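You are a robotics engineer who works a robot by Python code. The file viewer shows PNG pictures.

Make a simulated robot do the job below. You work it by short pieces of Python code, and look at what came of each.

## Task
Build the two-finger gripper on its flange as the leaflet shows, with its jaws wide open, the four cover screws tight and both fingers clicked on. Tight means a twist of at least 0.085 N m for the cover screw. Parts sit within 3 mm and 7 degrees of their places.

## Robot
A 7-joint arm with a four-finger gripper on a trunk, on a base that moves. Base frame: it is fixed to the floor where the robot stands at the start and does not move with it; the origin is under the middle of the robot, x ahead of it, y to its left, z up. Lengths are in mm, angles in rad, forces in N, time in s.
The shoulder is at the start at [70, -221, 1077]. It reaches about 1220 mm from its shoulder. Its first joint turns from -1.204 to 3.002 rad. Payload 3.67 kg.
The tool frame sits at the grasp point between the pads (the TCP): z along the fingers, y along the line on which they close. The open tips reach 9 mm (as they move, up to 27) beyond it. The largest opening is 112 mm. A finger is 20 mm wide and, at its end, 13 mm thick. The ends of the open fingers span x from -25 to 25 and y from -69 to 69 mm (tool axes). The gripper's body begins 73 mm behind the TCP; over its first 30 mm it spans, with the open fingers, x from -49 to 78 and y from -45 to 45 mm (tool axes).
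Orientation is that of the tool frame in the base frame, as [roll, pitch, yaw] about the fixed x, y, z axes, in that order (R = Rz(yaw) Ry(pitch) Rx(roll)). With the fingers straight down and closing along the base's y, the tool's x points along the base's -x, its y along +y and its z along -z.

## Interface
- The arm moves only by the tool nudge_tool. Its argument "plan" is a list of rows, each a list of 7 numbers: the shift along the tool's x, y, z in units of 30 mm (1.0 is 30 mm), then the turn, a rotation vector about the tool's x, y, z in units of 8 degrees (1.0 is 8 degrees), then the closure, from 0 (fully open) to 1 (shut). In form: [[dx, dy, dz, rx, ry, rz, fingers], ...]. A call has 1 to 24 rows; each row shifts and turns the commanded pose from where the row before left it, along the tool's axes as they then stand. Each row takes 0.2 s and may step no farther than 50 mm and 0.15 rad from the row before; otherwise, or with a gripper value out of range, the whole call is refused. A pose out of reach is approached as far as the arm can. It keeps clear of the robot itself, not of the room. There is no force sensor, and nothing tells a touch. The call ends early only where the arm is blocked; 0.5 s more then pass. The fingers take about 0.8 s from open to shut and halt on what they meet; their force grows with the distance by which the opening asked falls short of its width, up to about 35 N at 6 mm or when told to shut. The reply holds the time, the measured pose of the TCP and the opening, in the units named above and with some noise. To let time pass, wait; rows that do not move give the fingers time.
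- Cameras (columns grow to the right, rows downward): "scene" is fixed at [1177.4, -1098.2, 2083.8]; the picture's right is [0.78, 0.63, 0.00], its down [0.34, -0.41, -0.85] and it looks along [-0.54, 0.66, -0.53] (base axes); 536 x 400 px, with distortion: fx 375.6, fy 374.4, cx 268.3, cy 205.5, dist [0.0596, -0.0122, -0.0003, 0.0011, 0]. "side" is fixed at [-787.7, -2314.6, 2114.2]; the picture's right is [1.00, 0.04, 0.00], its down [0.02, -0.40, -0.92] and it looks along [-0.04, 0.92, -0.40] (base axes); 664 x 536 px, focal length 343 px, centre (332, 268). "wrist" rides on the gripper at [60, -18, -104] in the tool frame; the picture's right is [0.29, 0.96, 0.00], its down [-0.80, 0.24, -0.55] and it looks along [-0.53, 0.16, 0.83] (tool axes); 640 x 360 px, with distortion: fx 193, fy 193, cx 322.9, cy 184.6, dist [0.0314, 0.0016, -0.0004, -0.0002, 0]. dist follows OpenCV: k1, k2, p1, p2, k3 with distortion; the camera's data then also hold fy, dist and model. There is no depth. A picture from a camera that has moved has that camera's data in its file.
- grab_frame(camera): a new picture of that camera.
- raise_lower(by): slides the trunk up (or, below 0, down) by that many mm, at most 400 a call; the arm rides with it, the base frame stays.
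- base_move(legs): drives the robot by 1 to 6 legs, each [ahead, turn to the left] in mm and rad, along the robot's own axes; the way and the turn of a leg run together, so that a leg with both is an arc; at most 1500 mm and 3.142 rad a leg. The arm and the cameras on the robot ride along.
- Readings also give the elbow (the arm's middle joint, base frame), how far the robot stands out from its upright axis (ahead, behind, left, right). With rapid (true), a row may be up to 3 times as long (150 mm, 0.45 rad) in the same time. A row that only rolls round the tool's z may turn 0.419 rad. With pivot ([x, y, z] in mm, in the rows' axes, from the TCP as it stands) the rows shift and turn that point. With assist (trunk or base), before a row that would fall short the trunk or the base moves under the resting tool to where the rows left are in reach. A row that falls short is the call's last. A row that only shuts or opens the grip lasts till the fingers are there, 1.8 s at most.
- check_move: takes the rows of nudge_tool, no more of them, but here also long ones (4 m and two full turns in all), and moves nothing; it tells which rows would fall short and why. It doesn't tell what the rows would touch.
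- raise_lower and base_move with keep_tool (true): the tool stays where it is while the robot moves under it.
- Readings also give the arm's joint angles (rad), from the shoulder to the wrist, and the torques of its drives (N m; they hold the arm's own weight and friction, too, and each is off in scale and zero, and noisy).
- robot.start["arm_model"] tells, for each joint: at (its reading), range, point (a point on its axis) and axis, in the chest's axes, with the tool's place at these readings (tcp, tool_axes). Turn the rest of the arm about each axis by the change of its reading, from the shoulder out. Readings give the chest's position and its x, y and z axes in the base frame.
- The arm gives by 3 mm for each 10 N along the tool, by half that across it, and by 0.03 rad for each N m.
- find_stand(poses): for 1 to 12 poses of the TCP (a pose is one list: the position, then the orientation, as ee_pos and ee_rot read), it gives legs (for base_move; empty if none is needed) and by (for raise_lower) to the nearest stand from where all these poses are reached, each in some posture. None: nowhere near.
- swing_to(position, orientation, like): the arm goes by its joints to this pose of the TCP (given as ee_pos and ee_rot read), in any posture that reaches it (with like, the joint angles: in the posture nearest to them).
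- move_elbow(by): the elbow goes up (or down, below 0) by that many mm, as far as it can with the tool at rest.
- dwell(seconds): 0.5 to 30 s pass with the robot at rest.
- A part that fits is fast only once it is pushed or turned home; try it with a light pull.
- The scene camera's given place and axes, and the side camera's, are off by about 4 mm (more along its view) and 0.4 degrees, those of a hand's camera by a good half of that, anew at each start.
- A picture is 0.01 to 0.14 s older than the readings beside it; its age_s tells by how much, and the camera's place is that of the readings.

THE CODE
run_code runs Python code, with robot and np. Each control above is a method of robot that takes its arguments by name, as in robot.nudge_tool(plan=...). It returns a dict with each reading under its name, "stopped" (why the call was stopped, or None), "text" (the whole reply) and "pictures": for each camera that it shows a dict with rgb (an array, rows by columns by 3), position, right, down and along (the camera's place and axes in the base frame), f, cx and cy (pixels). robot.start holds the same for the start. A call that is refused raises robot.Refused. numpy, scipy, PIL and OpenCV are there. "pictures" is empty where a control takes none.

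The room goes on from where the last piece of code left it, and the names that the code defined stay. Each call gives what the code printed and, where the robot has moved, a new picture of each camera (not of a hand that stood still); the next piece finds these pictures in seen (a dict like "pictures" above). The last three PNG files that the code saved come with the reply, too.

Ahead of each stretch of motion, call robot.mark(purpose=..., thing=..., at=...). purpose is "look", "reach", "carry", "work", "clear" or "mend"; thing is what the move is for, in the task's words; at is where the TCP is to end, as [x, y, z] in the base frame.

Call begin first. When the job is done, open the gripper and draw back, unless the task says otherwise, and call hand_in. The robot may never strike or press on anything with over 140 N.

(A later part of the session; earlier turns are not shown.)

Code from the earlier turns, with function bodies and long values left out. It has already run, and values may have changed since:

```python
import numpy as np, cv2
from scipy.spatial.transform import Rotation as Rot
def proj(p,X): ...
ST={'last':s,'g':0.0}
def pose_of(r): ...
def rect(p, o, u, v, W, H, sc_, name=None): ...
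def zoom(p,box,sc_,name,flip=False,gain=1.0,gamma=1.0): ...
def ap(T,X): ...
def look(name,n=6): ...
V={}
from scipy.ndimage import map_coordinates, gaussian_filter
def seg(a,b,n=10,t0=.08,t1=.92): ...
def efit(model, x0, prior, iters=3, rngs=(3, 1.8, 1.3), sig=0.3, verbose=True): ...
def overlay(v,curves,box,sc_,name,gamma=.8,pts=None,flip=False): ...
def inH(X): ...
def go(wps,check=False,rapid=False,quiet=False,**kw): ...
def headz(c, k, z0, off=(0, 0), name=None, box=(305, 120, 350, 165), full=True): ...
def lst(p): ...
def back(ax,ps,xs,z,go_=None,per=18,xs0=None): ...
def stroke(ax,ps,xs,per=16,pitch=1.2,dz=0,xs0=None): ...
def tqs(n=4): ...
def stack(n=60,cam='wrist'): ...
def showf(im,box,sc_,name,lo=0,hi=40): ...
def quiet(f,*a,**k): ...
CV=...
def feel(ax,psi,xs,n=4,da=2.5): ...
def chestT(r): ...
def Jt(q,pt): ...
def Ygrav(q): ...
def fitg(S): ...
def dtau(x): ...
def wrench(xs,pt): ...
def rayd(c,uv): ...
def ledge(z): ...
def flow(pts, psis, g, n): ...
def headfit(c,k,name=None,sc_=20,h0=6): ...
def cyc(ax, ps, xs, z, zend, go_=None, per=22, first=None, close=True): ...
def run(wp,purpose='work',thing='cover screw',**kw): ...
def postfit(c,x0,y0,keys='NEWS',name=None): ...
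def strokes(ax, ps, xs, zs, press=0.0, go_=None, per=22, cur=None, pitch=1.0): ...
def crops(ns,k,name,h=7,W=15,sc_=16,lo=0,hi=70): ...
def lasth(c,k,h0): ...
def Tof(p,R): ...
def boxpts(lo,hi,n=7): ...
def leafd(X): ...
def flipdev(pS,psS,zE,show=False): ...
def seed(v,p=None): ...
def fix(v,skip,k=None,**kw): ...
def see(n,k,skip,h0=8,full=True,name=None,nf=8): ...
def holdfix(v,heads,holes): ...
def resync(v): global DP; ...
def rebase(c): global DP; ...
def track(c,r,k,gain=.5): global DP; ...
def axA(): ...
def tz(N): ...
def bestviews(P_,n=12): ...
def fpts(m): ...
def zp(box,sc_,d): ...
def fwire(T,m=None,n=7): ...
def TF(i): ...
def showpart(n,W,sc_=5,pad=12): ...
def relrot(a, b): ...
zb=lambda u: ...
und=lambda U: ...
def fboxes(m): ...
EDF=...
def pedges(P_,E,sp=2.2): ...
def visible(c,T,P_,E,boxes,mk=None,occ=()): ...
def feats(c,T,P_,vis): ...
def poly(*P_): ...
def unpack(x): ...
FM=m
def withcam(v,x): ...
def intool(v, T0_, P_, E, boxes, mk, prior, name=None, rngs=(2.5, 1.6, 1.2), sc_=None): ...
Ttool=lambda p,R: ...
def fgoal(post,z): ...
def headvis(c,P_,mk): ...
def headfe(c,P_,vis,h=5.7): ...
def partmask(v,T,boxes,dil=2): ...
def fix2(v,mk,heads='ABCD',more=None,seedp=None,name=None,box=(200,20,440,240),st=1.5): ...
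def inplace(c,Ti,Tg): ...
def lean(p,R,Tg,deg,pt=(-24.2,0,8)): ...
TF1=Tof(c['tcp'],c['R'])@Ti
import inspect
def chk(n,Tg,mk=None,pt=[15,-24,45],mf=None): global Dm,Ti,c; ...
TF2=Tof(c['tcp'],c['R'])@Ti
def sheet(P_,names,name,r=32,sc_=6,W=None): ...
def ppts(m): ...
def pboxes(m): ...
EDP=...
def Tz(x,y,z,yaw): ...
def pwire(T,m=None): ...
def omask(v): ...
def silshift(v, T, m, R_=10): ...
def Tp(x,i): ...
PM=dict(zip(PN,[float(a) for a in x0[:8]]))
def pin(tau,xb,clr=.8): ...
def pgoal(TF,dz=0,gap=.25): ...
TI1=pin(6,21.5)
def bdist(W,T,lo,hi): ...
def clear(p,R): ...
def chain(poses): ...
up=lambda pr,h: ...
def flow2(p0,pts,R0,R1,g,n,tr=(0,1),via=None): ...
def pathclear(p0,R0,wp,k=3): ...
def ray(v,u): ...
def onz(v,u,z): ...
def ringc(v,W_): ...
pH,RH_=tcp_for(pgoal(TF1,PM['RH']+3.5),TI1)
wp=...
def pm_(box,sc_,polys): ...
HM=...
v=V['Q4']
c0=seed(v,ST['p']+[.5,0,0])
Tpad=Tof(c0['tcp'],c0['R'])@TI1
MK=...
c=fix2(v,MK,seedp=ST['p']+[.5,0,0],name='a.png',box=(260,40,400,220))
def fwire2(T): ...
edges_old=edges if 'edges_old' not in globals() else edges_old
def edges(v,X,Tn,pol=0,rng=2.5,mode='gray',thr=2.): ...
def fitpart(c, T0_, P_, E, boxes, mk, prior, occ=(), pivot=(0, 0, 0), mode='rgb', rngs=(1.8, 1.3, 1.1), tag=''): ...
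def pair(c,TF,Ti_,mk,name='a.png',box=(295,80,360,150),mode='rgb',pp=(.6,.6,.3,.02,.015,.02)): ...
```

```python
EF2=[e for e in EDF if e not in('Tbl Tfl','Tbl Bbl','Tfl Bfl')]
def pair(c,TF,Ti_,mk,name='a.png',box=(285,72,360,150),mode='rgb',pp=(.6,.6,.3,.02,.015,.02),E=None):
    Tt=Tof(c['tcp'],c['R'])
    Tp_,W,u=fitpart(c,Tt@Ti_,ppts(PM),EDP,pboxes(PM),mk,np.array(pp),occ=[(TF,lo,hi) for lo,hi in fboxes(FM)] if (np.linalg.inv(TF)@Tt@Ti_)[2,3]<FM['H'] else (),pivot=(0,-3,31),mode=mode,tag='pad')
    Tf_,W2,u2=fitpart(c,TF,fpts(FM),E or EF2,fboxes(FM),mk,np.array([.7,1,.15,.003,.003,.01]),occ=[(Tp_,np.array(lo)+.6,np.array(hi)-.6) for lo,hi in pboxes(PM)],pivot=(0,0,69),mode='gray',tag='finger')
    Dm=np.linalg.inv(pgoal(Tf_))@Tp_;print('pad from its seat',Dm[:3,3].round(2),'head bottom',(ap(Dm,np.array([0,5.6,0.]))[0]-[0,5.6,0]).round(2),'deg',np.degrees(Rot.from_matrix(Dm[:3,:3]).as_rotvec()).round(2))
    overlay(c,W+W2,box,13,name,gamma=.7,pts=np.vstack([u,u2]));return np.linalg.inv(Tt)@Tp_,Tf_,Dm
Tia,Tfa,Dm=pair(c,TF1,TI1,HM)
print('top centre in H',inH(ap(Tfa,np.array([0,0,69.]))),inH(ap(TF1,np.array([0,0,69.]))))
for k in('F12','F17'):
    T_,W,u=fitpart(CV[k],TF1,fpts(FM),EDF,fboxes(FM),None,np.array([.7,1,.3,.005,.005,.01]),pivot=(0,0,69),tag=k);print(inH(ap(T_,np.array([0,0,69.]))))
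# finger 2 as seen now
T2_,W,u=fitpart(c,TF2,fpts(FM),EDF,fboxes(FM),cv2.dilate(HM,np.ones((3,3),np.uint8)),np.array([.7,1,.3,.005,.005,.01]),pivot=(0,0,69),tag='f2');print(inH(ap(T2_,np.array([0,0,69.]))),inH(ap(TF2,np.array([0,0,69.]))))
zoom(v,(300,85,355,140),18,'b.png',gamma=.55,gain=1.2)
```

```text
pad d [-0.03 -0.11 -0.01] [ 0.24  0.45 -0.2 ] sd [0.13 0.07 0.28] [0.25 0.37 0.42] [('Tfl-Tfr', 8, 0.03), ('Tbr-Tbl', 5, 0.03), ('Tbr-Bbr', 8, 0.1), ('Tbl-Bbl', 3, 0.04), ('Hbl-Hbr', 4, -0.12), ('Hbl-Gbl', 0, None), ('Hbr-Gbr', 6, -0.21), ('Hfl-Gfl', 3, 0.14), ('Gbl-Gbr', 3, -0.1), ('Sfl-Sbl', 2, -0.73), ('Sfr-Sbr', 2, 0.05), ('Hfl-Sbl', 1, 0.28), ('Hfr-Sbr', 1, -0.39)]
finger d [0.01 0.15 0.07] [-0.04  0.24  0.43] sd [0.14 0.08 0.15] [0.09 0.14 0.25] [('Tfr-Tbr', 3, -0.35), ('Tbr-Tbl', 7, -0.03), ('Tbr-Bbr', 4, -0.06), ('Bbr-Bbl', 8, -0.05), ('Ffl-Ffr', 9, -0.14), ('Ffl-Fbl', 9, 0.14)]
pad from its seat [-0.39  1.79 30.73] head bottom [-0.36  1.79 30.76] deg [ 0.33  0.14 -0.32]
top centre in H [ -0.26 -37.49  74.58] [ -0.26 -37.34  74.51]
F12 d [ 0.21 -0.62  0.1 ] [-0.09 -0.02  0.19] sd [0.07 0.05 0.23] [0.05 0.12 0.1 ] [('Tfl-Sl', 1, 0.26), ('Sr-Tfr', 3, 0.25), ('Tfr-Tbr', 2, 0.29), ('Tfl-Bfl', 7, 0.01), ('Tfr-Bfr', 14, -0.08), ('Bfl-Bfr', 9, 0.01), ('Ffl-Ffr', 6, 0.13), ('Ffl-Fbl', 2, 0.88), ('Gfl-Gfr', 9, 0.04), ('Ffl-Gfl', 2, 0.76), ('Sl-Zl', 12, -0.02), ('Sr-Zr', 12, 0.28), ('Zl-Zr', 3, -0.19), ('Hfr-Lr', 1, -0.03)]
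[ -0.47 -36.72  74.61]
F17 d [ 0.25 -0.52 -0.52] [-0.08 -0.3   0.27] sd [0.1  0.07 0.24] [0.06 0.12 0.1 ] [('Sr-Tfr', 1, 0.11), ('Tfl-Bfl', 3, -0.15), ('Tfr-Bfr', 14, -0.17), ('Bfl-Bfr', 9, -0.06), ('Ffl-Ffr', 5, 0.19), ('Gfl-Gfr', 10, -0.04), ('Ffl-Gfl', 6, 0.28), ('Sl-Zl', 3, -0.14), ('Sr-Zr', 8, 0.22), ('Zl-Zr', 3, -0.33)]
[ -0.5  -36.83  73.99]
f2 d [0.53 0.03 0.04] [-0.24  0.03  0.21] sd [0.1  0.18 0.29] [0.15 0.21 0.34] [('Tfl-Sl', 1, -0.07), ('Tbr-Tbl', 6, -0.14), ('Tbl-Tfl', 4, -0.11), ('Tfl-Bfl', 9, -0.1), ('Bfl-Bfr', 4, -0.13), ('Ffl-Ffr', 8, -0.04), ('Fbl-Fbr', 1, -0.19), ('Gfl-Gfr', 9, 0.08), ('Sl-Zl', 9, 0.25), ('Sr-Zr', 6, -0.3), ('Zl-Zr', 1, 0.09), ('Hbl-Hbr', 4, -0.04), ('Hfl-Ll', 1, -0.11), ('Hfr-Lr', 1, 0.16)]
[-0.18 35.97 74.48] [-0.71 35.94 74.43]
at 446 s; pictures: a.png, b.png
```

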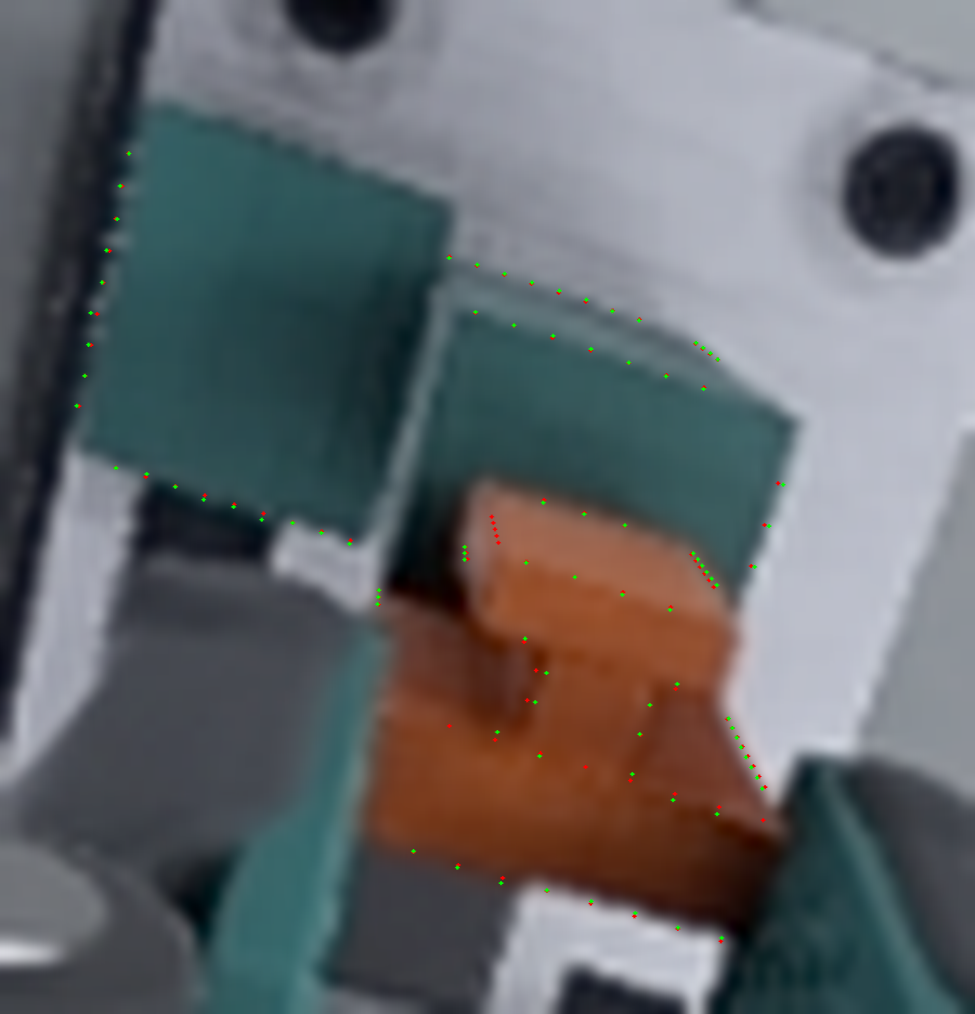

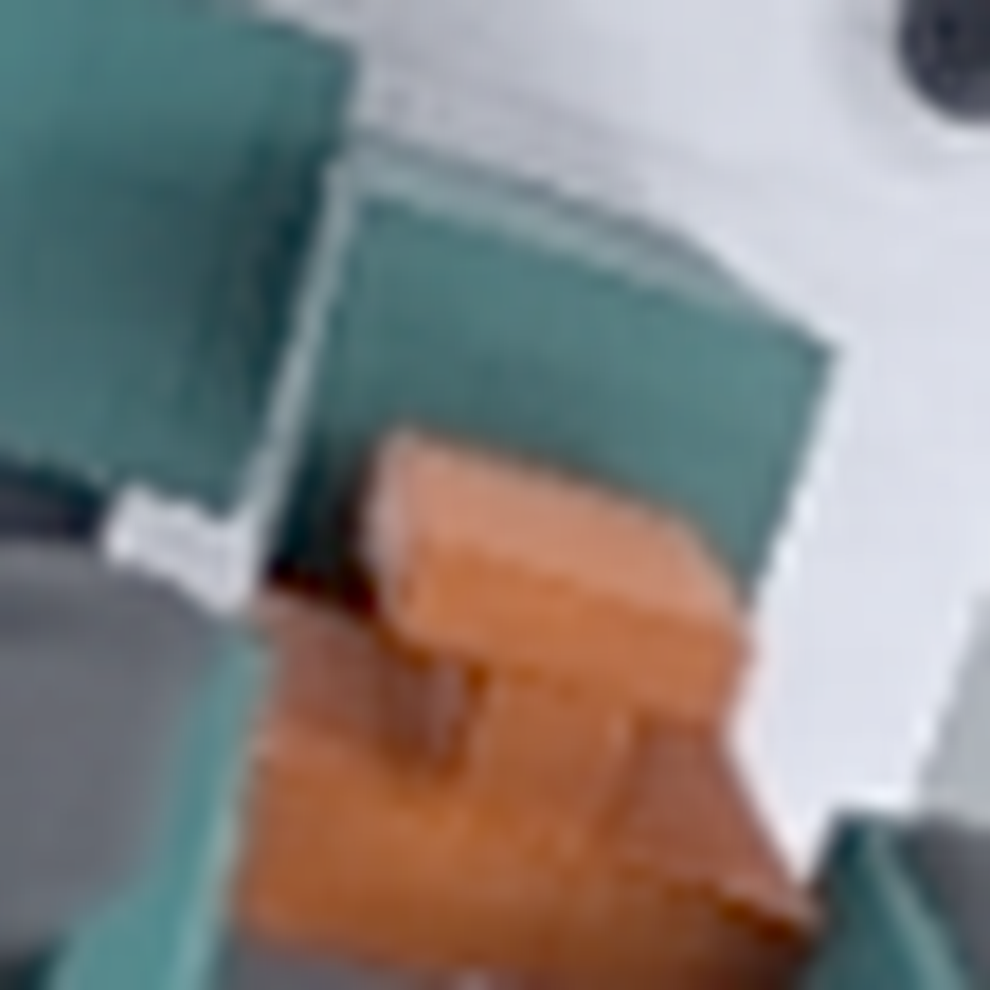

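```python
rebase(c);TiP=Tia.copy()
pa=ST['p']+TF1[:3,:3]@np.array([.45,-1.9,-1.9])
robot.mark(purpose='carry',thing='pad',at=lst(pa))
r=go([(pa,ST['R'],None)])
def padlook(n,TF,TFo,Ti_,seedp=None,**kw):
    v=quiet(look,n,10);sp=ST['p'] if seedp is None else seedp;c0=seed(v,sp);Tpad=Tof(c0['tcp'],c0['R'])@Ti_
    MK=np.maximum.reduce([cv2.dilate(HM,np.ones((3,3),np.uint8)),partmask(c0,Tpad,pboxes(PM)),partmask(c0,TF,fboxes(FM)),partmask(c0,TFo,fboxes(FM))])
    c=fix2(v,MK,seedp=sp);CV[n]=c;print('F',quiet(wrench,[ST['last']],[20,0,50])[:3].round(1))
    return (c,)+pair(c,TF,Ti_,HM,**kw)
c,Tia,Tfa,Dm=padlook('Q5',TF1,TF2,TiP)
zoom(c,(300,85,355,140),18,'b.png',gamma=.55,gain=1.2)
```

```text
1 rows; err [0.59 1.76 0.77] rot err [-0.02  0.08  0.38]
t 446.8 pos [ 699.5  309.6 1047.7] rot [-3.136, -0.109, -1.359] w 22.1 stop None q [2.213, 0.571, 1.175, 1.916, -1.082, -1.497, -0.042] tq [58.75, -6.38, 8.19, -14.45, -0.16, -0.24, 0.18]
tcp [ 697.74  308.55 1047.23] yaw 102.16 tilt [ 1.8  -6.05] tcp-cmd [-1.17  0.7   0.3 ] sd [0.34 0.34 0.35] n 127
F [-0.4 -1.3  0. ]
pad d [-0.08  0.04  0.01] [-0.03 -0.06  0.05] sd [0.12 0.07 0.28] [0.25 0.35 0.37] [('Tfl-Tfr', 8, 0.02), ('Tbr-Tbl', 6, -0.11), ('Tbr-Bbr', 8, 0.08), ('Tbl-Bbl', 4, 0.18), ('Hbl-Hbr', 4, -0.17), ('Hbl-Gbl', 2, 0.24), ('Hbr-Gbr', 6, -0.19), ('Hfl-Gfl', 3, -0.08), ('Gbl-Gbr', 3, -0.14), ('Sfl-Sbl', 2, -0.86), ('Sfr-Sbr', 2, -0.06), ('Hfl-Sbl', 1, 0.17), ('Hfr-Sbr', 1, -0.28)]
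finger d [ 0.22 -0.03  0.09] [-0.01  0.3   0.51] sd [0.11 0.06 0.15] [0.08 0.12 0.27] [('Tfl-Sl', 2, -0.11), ('Tfr-Tbr', 4, -0.2), ('Tbr-Tbl', 6, -0.09), ('Bbr-Bbl', 8, -0.14), ('Ffl-Ffr', 9, -0.24), ('Ffl-Fbl', 9, 0.2), ('Hbl-Hbr', 6, -0.03), ('Hbl-Hfl', 1, 0.2)]
pad from its seat [ 0.57 -0.81 29.14] head bottom [ 0.6  -0.81 29.17] deg [ 0.29  0.16 -0.23]
at 447 s; pictures: scene, wrist, side, a.png, b.png
```

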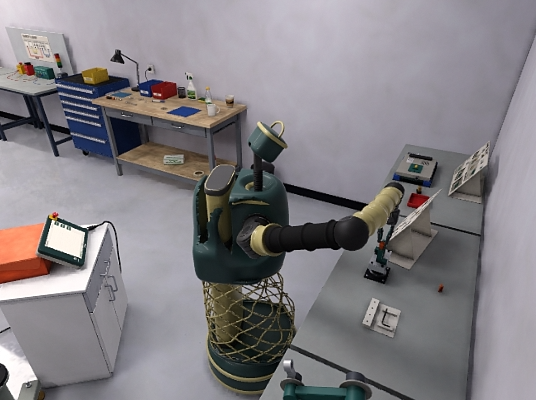

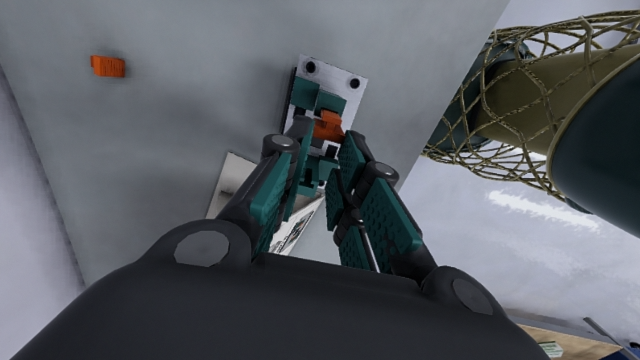

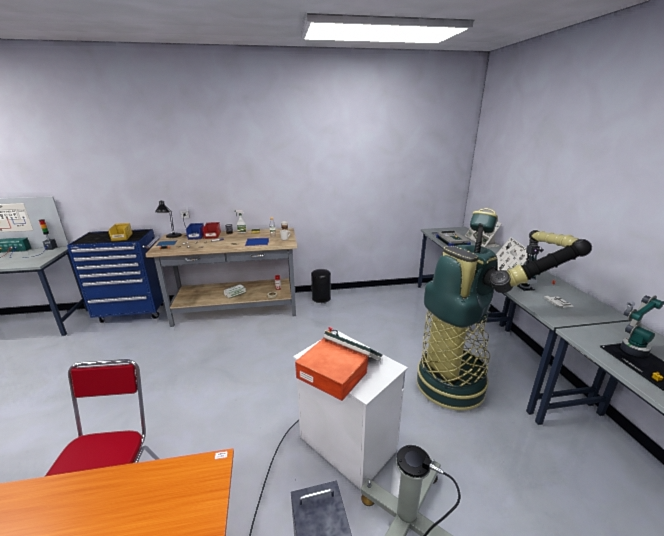

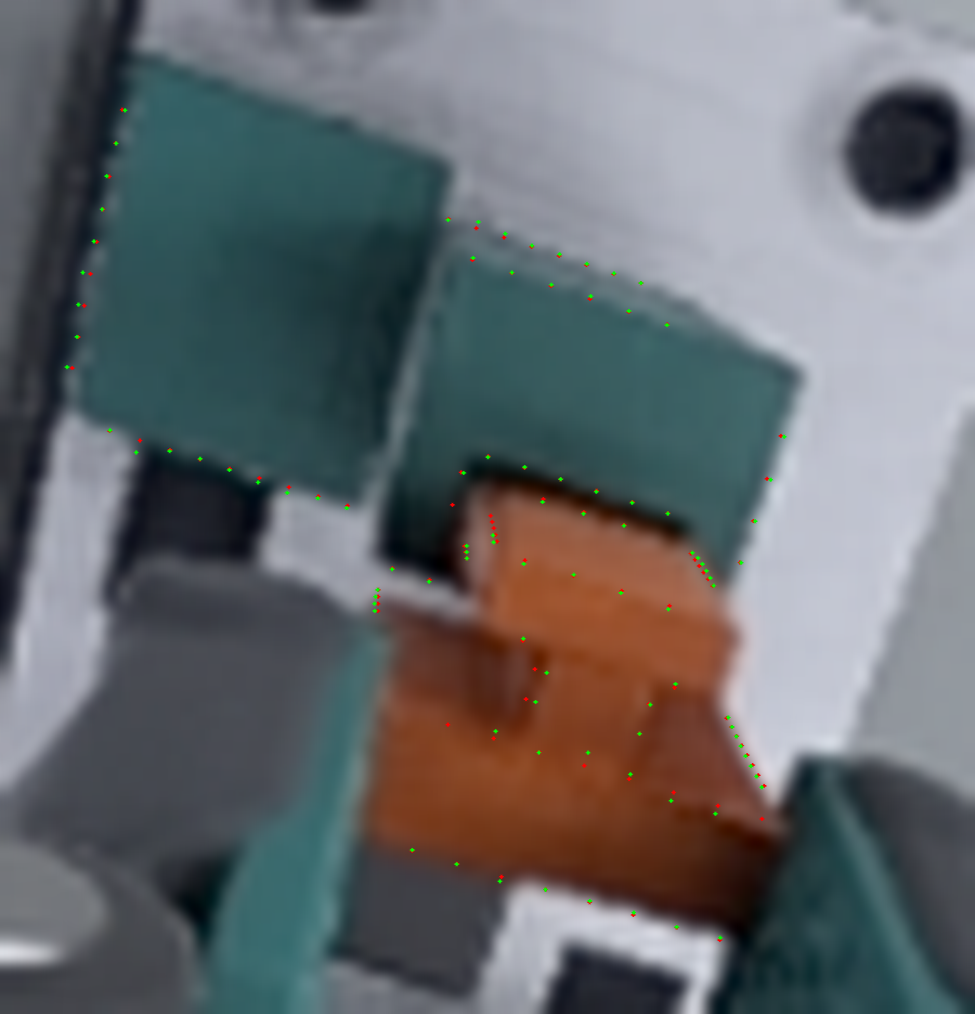

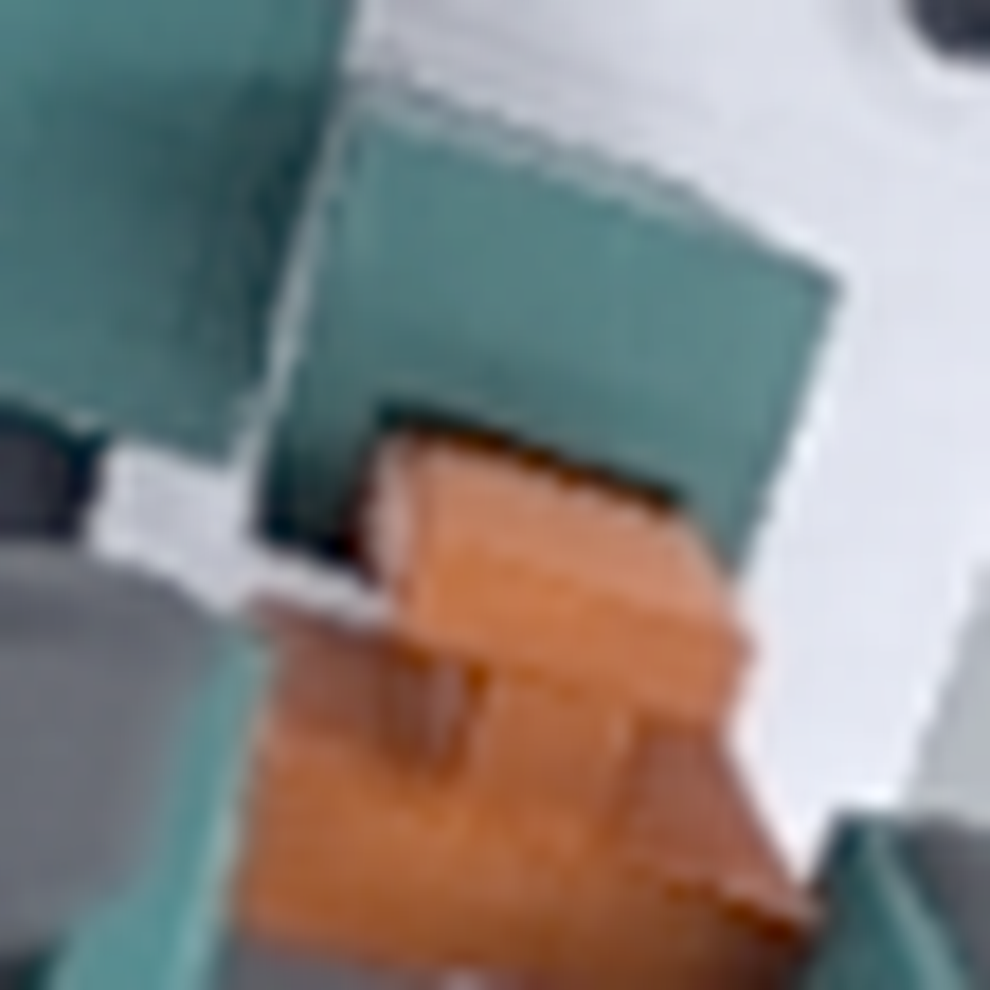

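```python
rebase(c);TF1=Tfa.copy()
pa=ST['p']+TF1[:3,:3]@np.array([-.6,.8,-.3]);pb=pa+[0,0,-3.8]
robot.mark(purpose='carry',thing='pad',at=lst(pa+[0,0,-28.8]))
r=go([(pa,ST['R'],None),(pb,ST['R'],None)])
c,Tia,Tfa,Dm=padlook('Q6',TF1,TF2,TiP,seedp=ST['p']+[0,0,1])
zoom(c,(300,85,355,140),18,'b.png',gamma=.55,gain=1.2)
```

```text
2 rows; err [1.8  0.51 0.76] rot err [0.03 0.1  0.49]
t 447.5 pos [ 700.3  308.4 1043.9] rot [-3.136, -0.108, -1.357] w 22.1 stop None q [2.21, 0.572, 1.169, 1.918, -1.086, -1.492, -0.042] tq [58.33, -5.9, 9.42, -13.91, -0.16, -0.34, 0.16]
tcp [ 698.87  308.15 1043.43] yaw 102.2 tilt [ 1.66 -6.12] tcp-cmd [0.37 0.26 0.28] sd [0.34 0.34 0.33] n 128
F [-0.1 -1.  -0.9]
pad d [-0.05  0.03 -0.01] [ 0.18  0.12 -0.02] sd [0.12 0.07 0.29] [0.47 0.48 0.39] [('Tfl-Tfr', 8, 0.03), ('Tbr-Tbl', 5, -0.01), ('Tbr-Bbr', 8, 0.09), ('Tbl-Bbl', 2, -0.11), ('Hbl-Hbr', 4, -0.04), ('Hbr-Hfr', 1, 0.32), ('Hbl-Gbl', 3, 0.33), ('Hbr-Gbr', 5, -0.12), ('Hfl-Gfl', 2, 0.07), ('Sfl-Sbl', 2, -0.82), ('Sfr-Sbr', 2, -0.03), ('Hfl-Sbl', 1, 0.21), ('Hfr-Sbr', 1, -0.23)]
finger d [-0.09  0.08  0.04] [-0.01  0.09  0.13] sd [0.11 0.08 0.15] [0.09 0.12 0.26] [('Tfr-Tbr', 4, -0.05), ('Tbr-Tbl', 6, -0.03), ('Tbr-Bbr', 1, 0.01), ('Bbr-Bbl', 8, -0.14), ('Ffl-Ffr', 9, -0.15), ('Ffl-Fbl', 9, 0.01)]
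pad from its seat [-0.27 -0.14 25.29] head bottom [-0.23 -0.14 25.34] deg [ 0.55  0.11 -0.41]
at 448 s; pictures: scene, wrist, side, a.png, b.png
```

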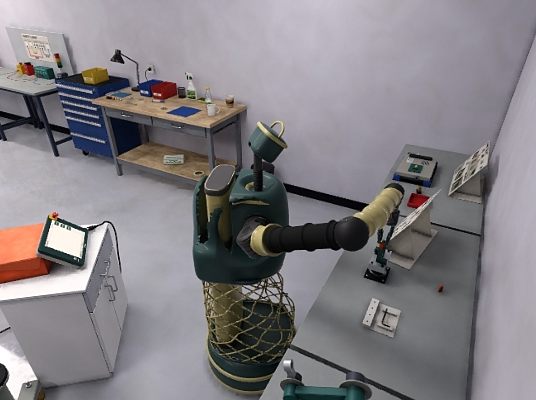

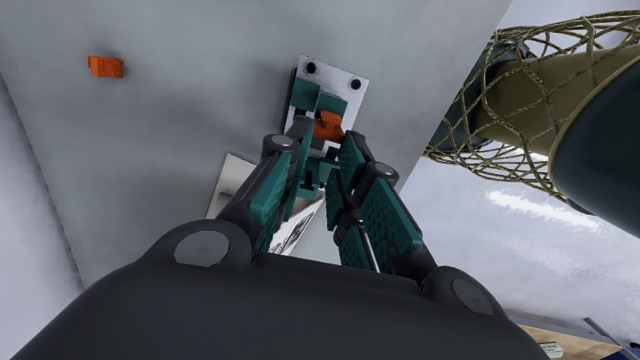

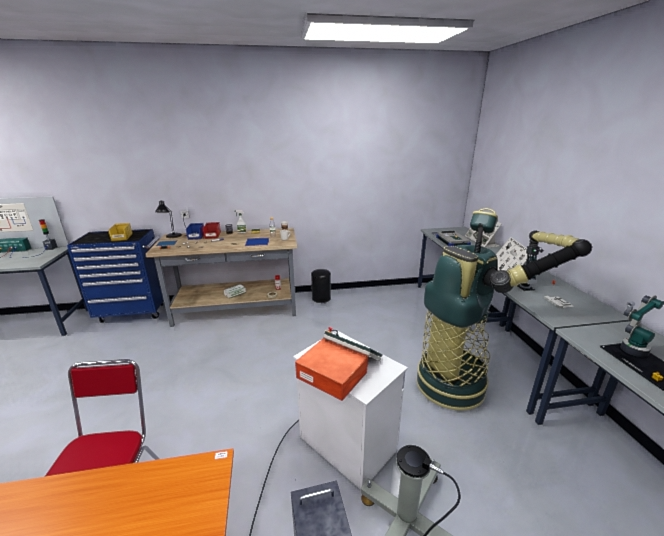

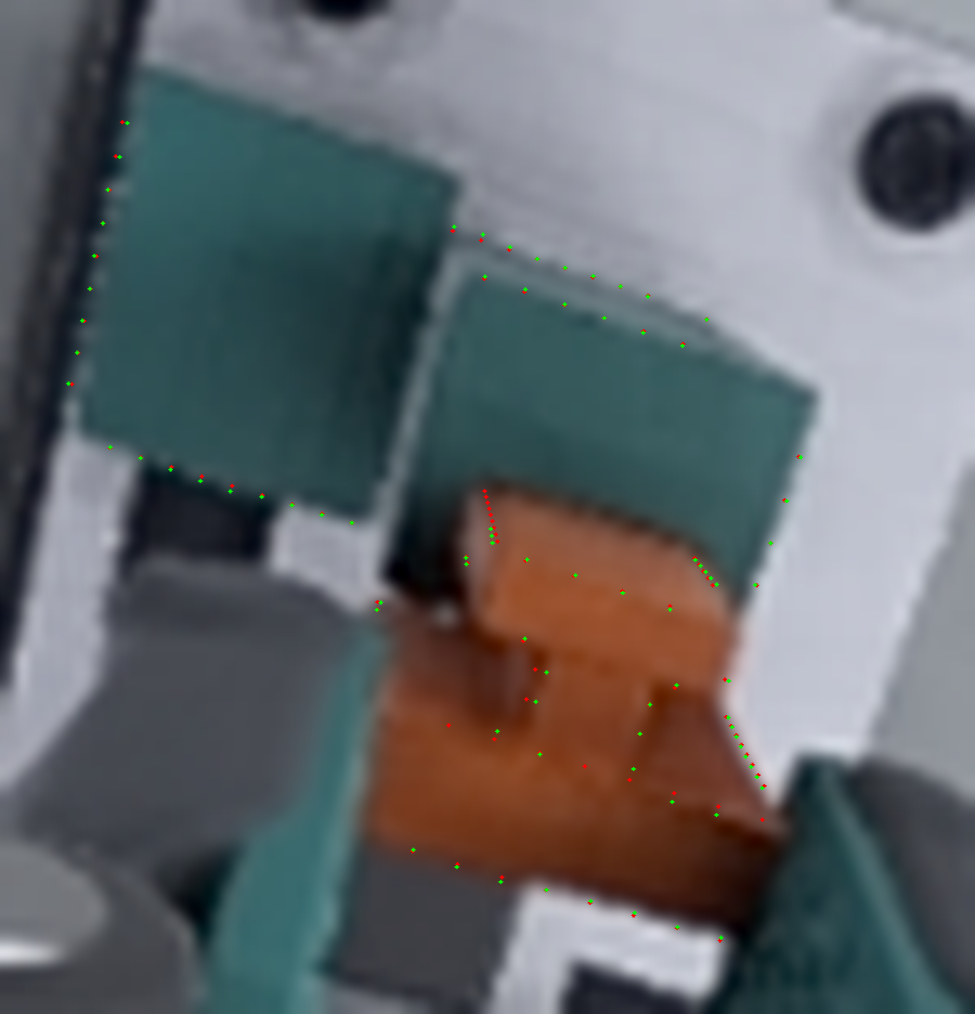

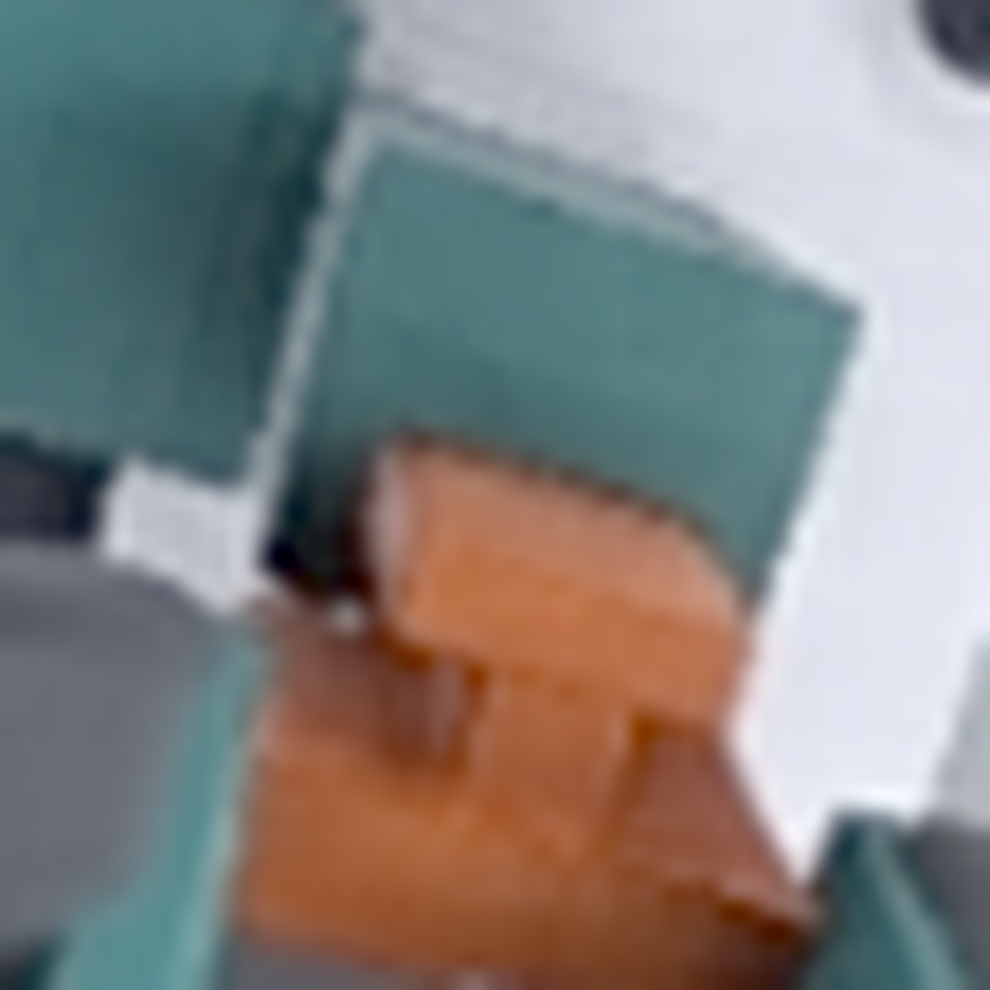

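```python
pc=ST['p']+TF1[:3,:3]@np.array([.15,.1,0])+[0,0,-24];pd=pc+[0,0,-6.3]
robot.mark(purpose='work',thing='pad',at=lst(pc+[0,0,-1]))
r=go([(pc,ST['R'],None,8),(pd,ST['R'],None,3.5)])
c,Tia,Tfa,Dm=padlook('Q7',TF1,TF2,TiP,seedp=pose_of(r)[0]-[1.5,.6,.6],box=(275,55,375,160))
zoom(c,(280,65,380,165),10,'b.png',gamma=.55,gain=1.2)
```

```text
6 rows; err [0.62 1.14 7.06] rot err [-0.54  0.03  0.31]
t 449.0 pos [ 699.   308.9 1019.9] rot [-3.137, -0.118, -1.36] w 22.1 stop None q [2.183, 0.567, 1.152, 1.936, -1.117, -1.468, -0.024] tq [50.83, -7.53, 5.28, -11.63, -0.39, 0.18, 0.17]
tcp [ 697.56  307.74 1018.51] yaw 102.06 tilt [ 1.82 -6.57] tcp-cmd [-0.82 -0.02  5.66] sd [0.31 0.3  0.31] n 122
F [-1.7 -1.7 11.3]
pad d [ 0.38 -0.18 -0.06] [0.72 0.08 1.26] sd [0.14 0.11 0.3 ] [1.11 0.85 0.62] [('Tfl-Tfr', 7, 0.31), ('Tbr-Tbl', 8, 0.24), ('Hbl-Hfl', 1, -0.21), ('Sfl-Sbl', 2, -0.13)]
finger d [1.11 0.45 0.16] [-0.08  0.59  0.11] sd [0.09 0.05 0.15] [0.07 0.12 0.22] [('Tfl-Sl', 0, None), ('Tfr-Tbr', 7, -0.36), ('Tbr-Tbl', 6, -0.03), ('Tbr-Bbr', 3, 0.01), ('Bbr-Bbl', 8, -0.05), ('Ffl-Ffr', 6, -0.32), ('Ffl-Fbl', 10, 0.31), ('Hbl-Hbr', 6, -0.01), ('Hbl-Hfl', 1, 0.35), ('Hfl-Ll', 1, 0.14)]
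pad from its seat [0.87 0.08 0.45] head bottom [0.79 0.07 0.61] deg [ 1.64 -0.38  0.77]
at 449 s; pictures: scene, wrist, side, a.png, b.png
```

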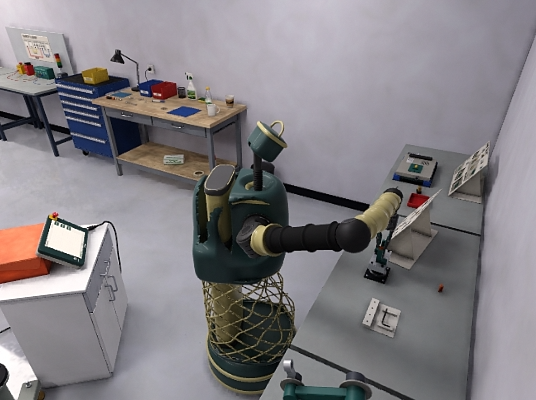

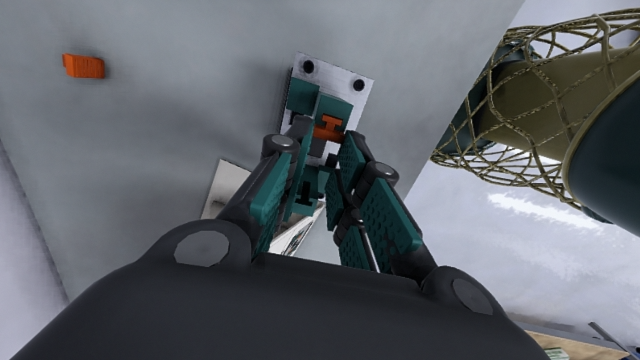

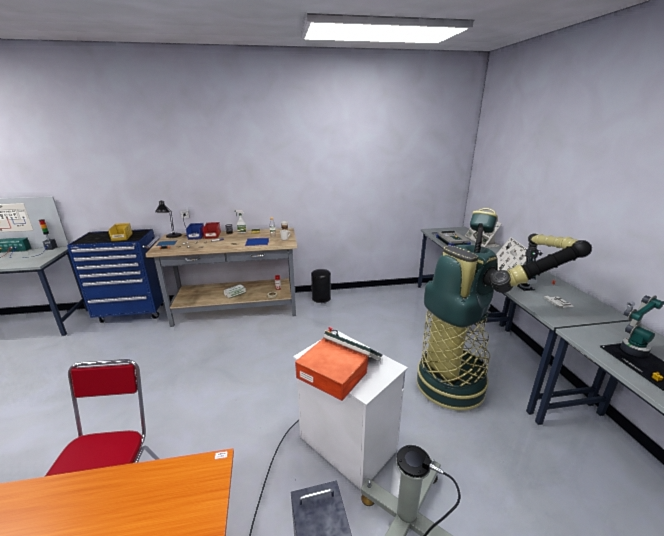

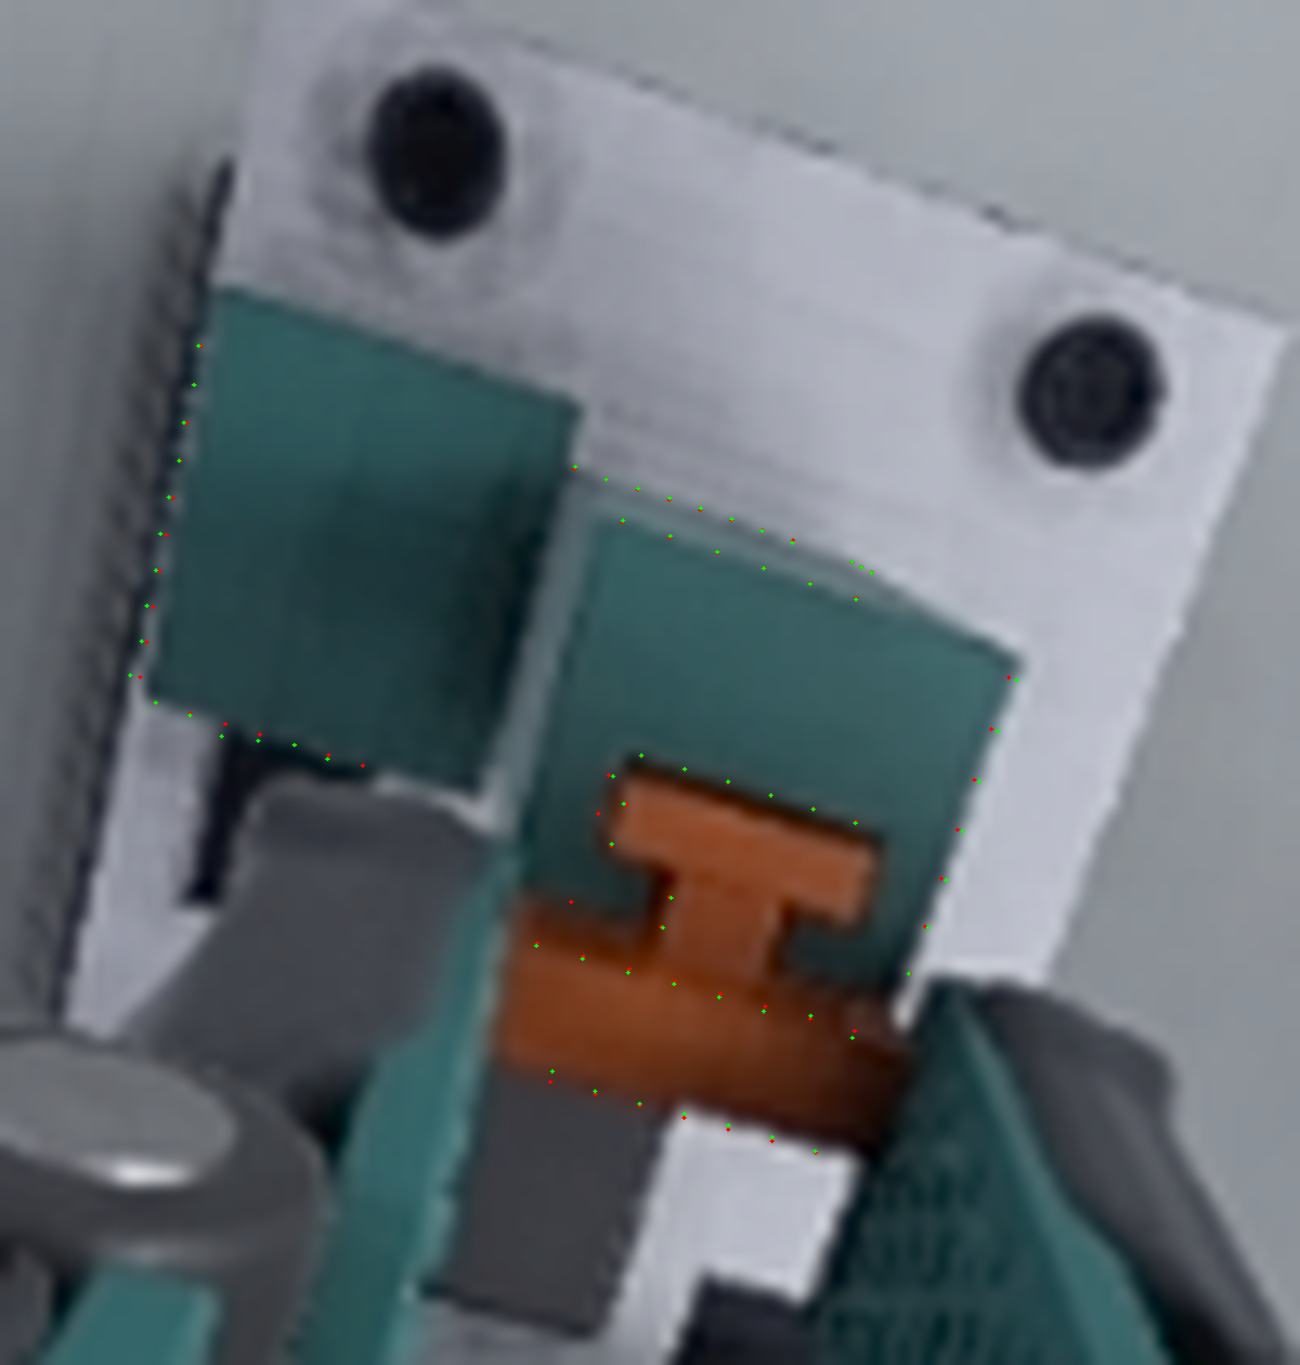

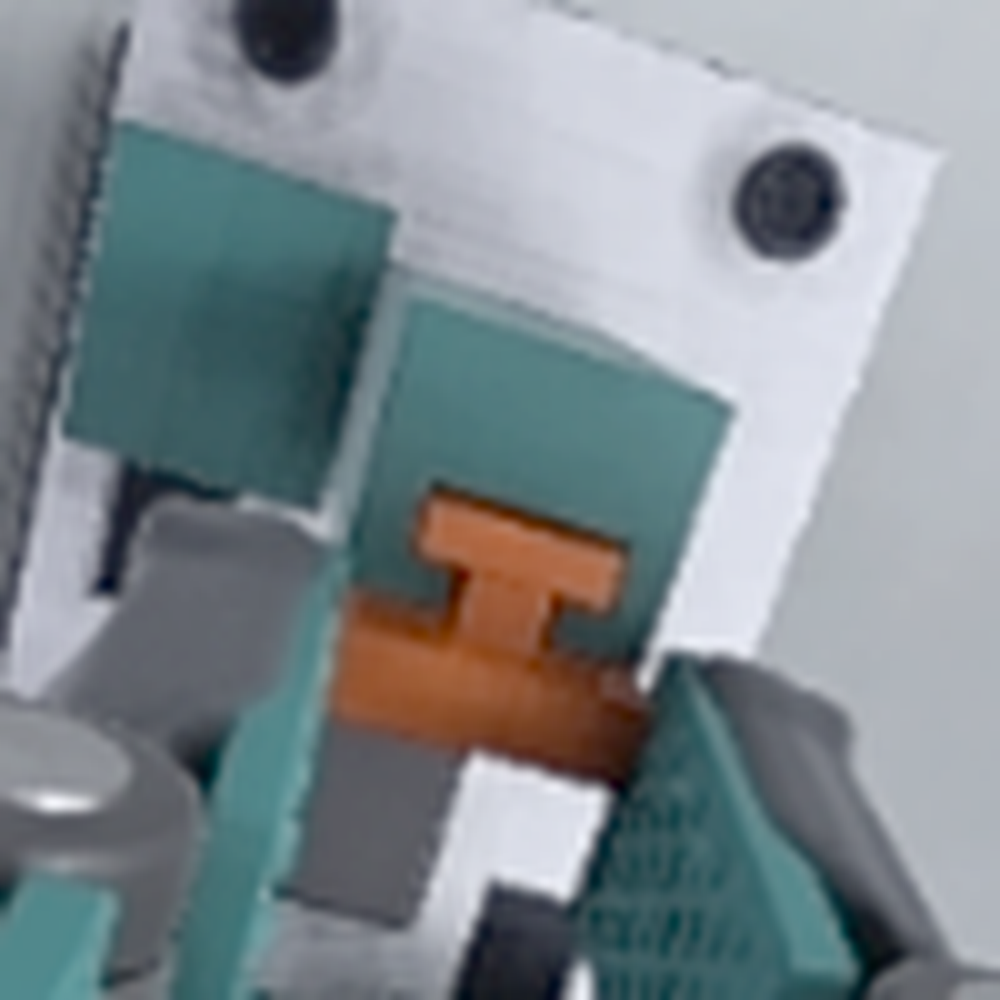

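```python
zs=c['tcp'][2];pp_=ST['p'].copy();pp_[2]=zs+1.6
robot.mark(purpose='work',thing='pad',at=lst(c['tcp']))
r=go([(pp_,ST['R'],None,7.5)])
c,Tia,Tfa,Dm=padlook('Q8',TF1,TF2,TiP,seedp=pose_of(r)[0]-[1.5,.9,1.],box=(275,55,375,160))
```

```text
1 rows; err [1.52 0.94 1.59] rot err [0.16 0.06 0.39]
t 449.6 pos [ 699.9  308.7 1021.7] rot [-3.135, -0.106, -1.359] w 22.1 stop None q [2.189, 0.572, 1.154, 1.937, -1.114, -1.463, -0.028] tq [58.96, -6.45, 8.92, -14.23, -0.06, -0.46, 0.23]
tcp [ 698.13  307.41 1020.34] yaw 102.17 tilt [ 1.82 -6.05] tcp-cmd [-0.24 -0.35  0.24] sd [0.31 0.3  0.31] n 122
F [ 0.1 -0.9 -0.8]
pad d [ 0.25 -0.12 -0.05] [1.02 0.09 1.  ] sd [0.11 0.07 0.29] [0.84 0.84 0.52] [('Tfl-Tfr', 8, 0.19), ('Tbr-Tbl', 7, 0.3), ('Hbl-Hbr', 5, -0.13), ('Hbl-Hfl', 2, -0.21), ('Hbr-Hfr', 2, 0.27), ('Sfl-Sbl', 2, -0.24), ('Sfr-Sbr', 2, 0.28), ('Hfl-Sbl', 2, 0.36), ('Hfr-Sbr', 2, -0.14)]
finger d [0.38 0.54 0.03] [-0.06  0.04  0.28] sd [0.07 0.06 0.15] [0.08 0.11 0.23] [('Tfr-Tbr', 7, 0.01), ('Tbr-Tbl', 6, -0.07), ('Tbr-Bbr', 5, 0.07), ('Bbr-Bbl', 8, -0.15), ('Ffl-Ffr', 8, -0.24), ('Ffl-Fbl', 9, 0.02), ('Hbl-Hbr', 1, -0.07), ('Hbl-Hfl', 1, 0.13)]
pad from its seat [0.52 0.16 2.21] head bottom [0.48 0.16 2.35] deg [1.41 0.3  0.45]
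at 450 s; pictures: scene, wrist, side, a.png
```

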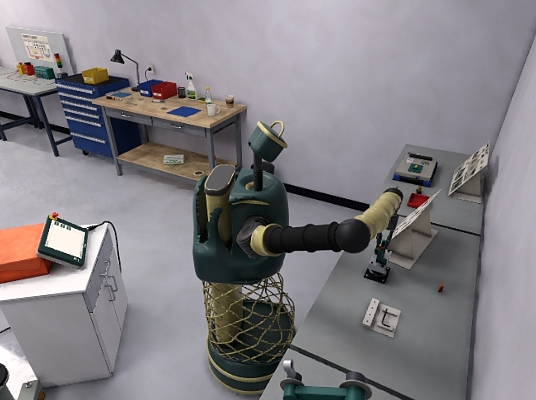

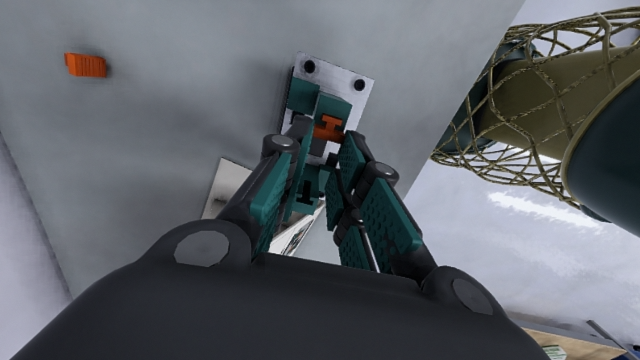

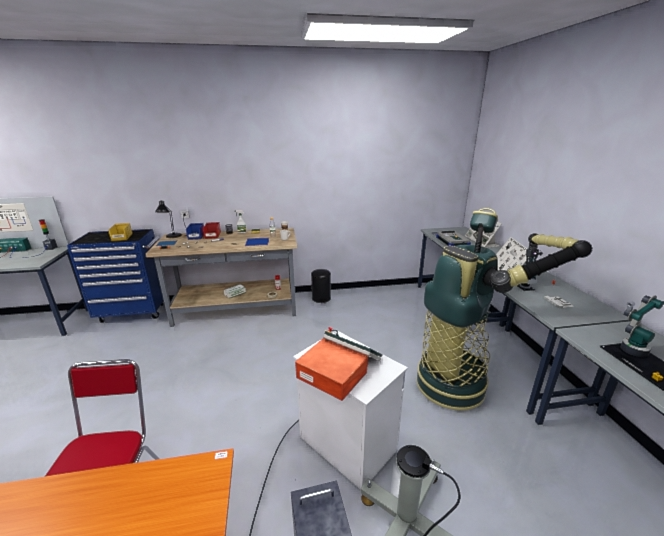

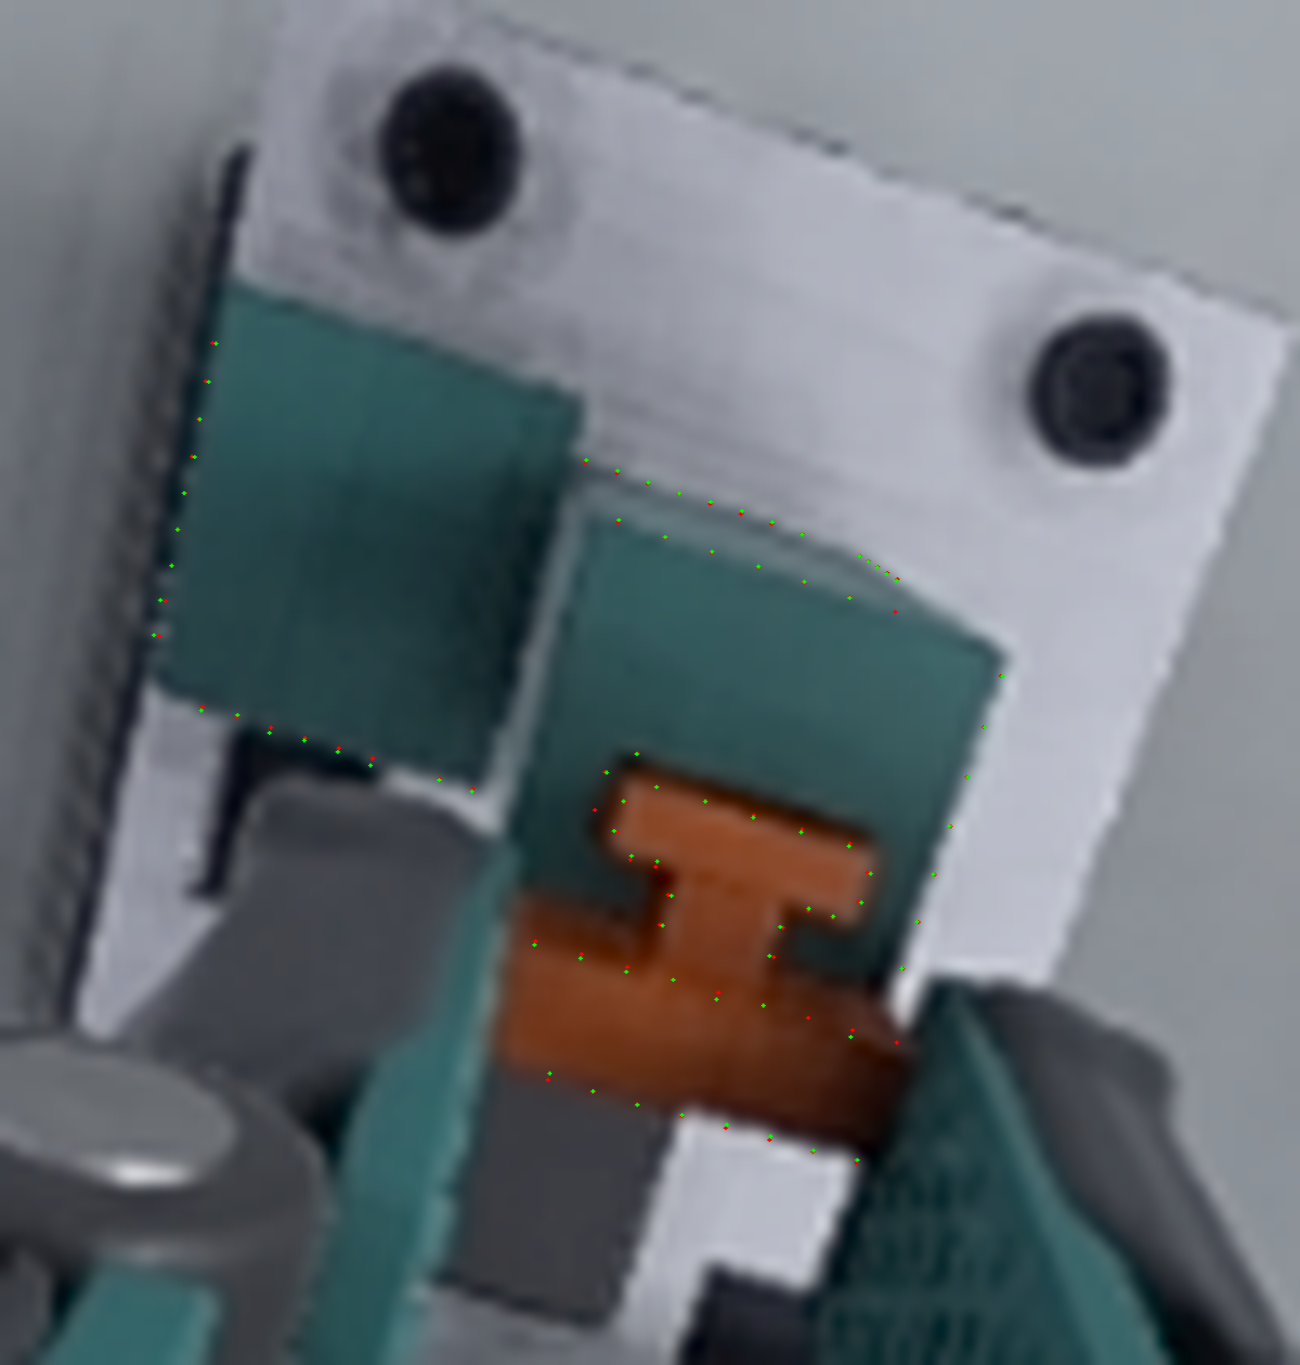

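```python
import os,glob
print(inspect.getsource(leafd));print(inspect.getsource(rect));print(sorted(glob.glob('*.png'))[:80])
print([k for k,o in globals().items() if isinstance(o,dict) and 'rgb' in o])
LC=np.array([690,560,960.])
for z,k,u,pos in bestviews(LC,25):print(z,k,u,pos)
```

```text
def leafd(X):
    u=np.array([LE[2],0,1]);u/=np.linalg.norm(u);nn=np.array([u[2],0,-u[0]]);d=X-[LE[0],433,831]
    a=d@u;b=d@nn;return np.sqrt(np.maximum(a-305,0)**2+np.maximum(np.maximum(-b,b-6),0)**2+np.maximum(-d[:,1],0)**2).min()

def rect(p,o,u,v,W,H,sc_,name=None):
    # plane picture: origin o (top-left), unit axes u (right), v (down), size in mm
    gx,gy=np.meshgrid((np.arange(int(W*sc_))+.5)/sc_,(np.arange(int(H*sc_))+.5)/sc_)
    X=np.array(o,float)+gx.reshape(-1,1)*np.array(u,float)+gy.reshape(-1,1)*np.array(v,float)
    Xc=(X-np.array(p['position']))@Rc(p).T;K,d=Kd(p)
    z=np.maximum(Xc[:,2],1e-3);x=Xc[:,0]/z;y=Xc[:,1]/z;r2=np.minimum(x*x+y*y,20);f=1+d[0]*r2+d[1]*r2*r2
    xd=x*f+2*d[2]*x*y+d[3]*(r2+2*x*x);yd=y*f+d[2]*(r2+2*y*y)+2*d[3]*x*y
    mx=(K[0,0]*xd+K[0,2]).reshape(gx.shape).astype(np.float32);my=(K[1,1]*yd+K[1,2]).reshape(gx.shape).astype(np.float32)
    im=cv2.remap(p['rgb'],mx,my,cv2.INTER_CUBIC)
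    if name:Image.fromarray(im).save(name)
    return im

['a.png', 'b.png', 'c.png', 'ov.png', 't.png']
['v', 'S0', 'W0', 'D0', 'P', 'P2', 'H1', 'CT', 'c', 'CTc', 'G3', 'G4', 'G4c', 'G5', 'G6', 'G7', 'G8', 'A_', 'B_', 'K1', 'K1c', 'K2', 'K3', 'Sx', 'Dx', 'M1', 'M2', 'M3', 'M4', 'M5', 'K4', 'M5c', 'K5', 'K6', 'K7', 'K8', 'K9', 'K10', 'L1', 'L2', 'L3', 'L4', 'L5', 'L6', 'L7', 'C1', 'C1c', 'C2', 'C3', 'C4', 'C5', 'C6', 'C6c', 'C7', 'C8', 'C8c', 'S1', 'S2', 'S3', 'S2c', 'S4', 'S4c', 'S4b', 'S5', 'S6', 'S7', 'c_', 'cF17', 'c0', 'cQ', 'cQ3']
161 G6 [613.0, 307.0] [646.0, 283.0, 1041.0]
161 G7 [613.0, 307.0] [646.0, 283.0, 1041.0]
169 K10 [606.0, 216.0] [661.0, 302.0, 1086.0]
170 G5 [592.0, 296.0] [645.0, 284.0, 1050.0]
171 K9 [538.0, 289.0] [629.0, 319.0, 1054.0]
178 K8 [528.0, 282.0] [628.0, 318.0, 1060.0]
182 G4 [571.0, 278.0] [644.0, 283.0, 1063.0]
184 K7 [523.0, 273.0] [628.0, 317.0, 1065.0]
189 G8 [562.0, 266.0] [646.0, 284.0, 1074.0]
at 450 s; pictures: none, as the robot has not moved
```

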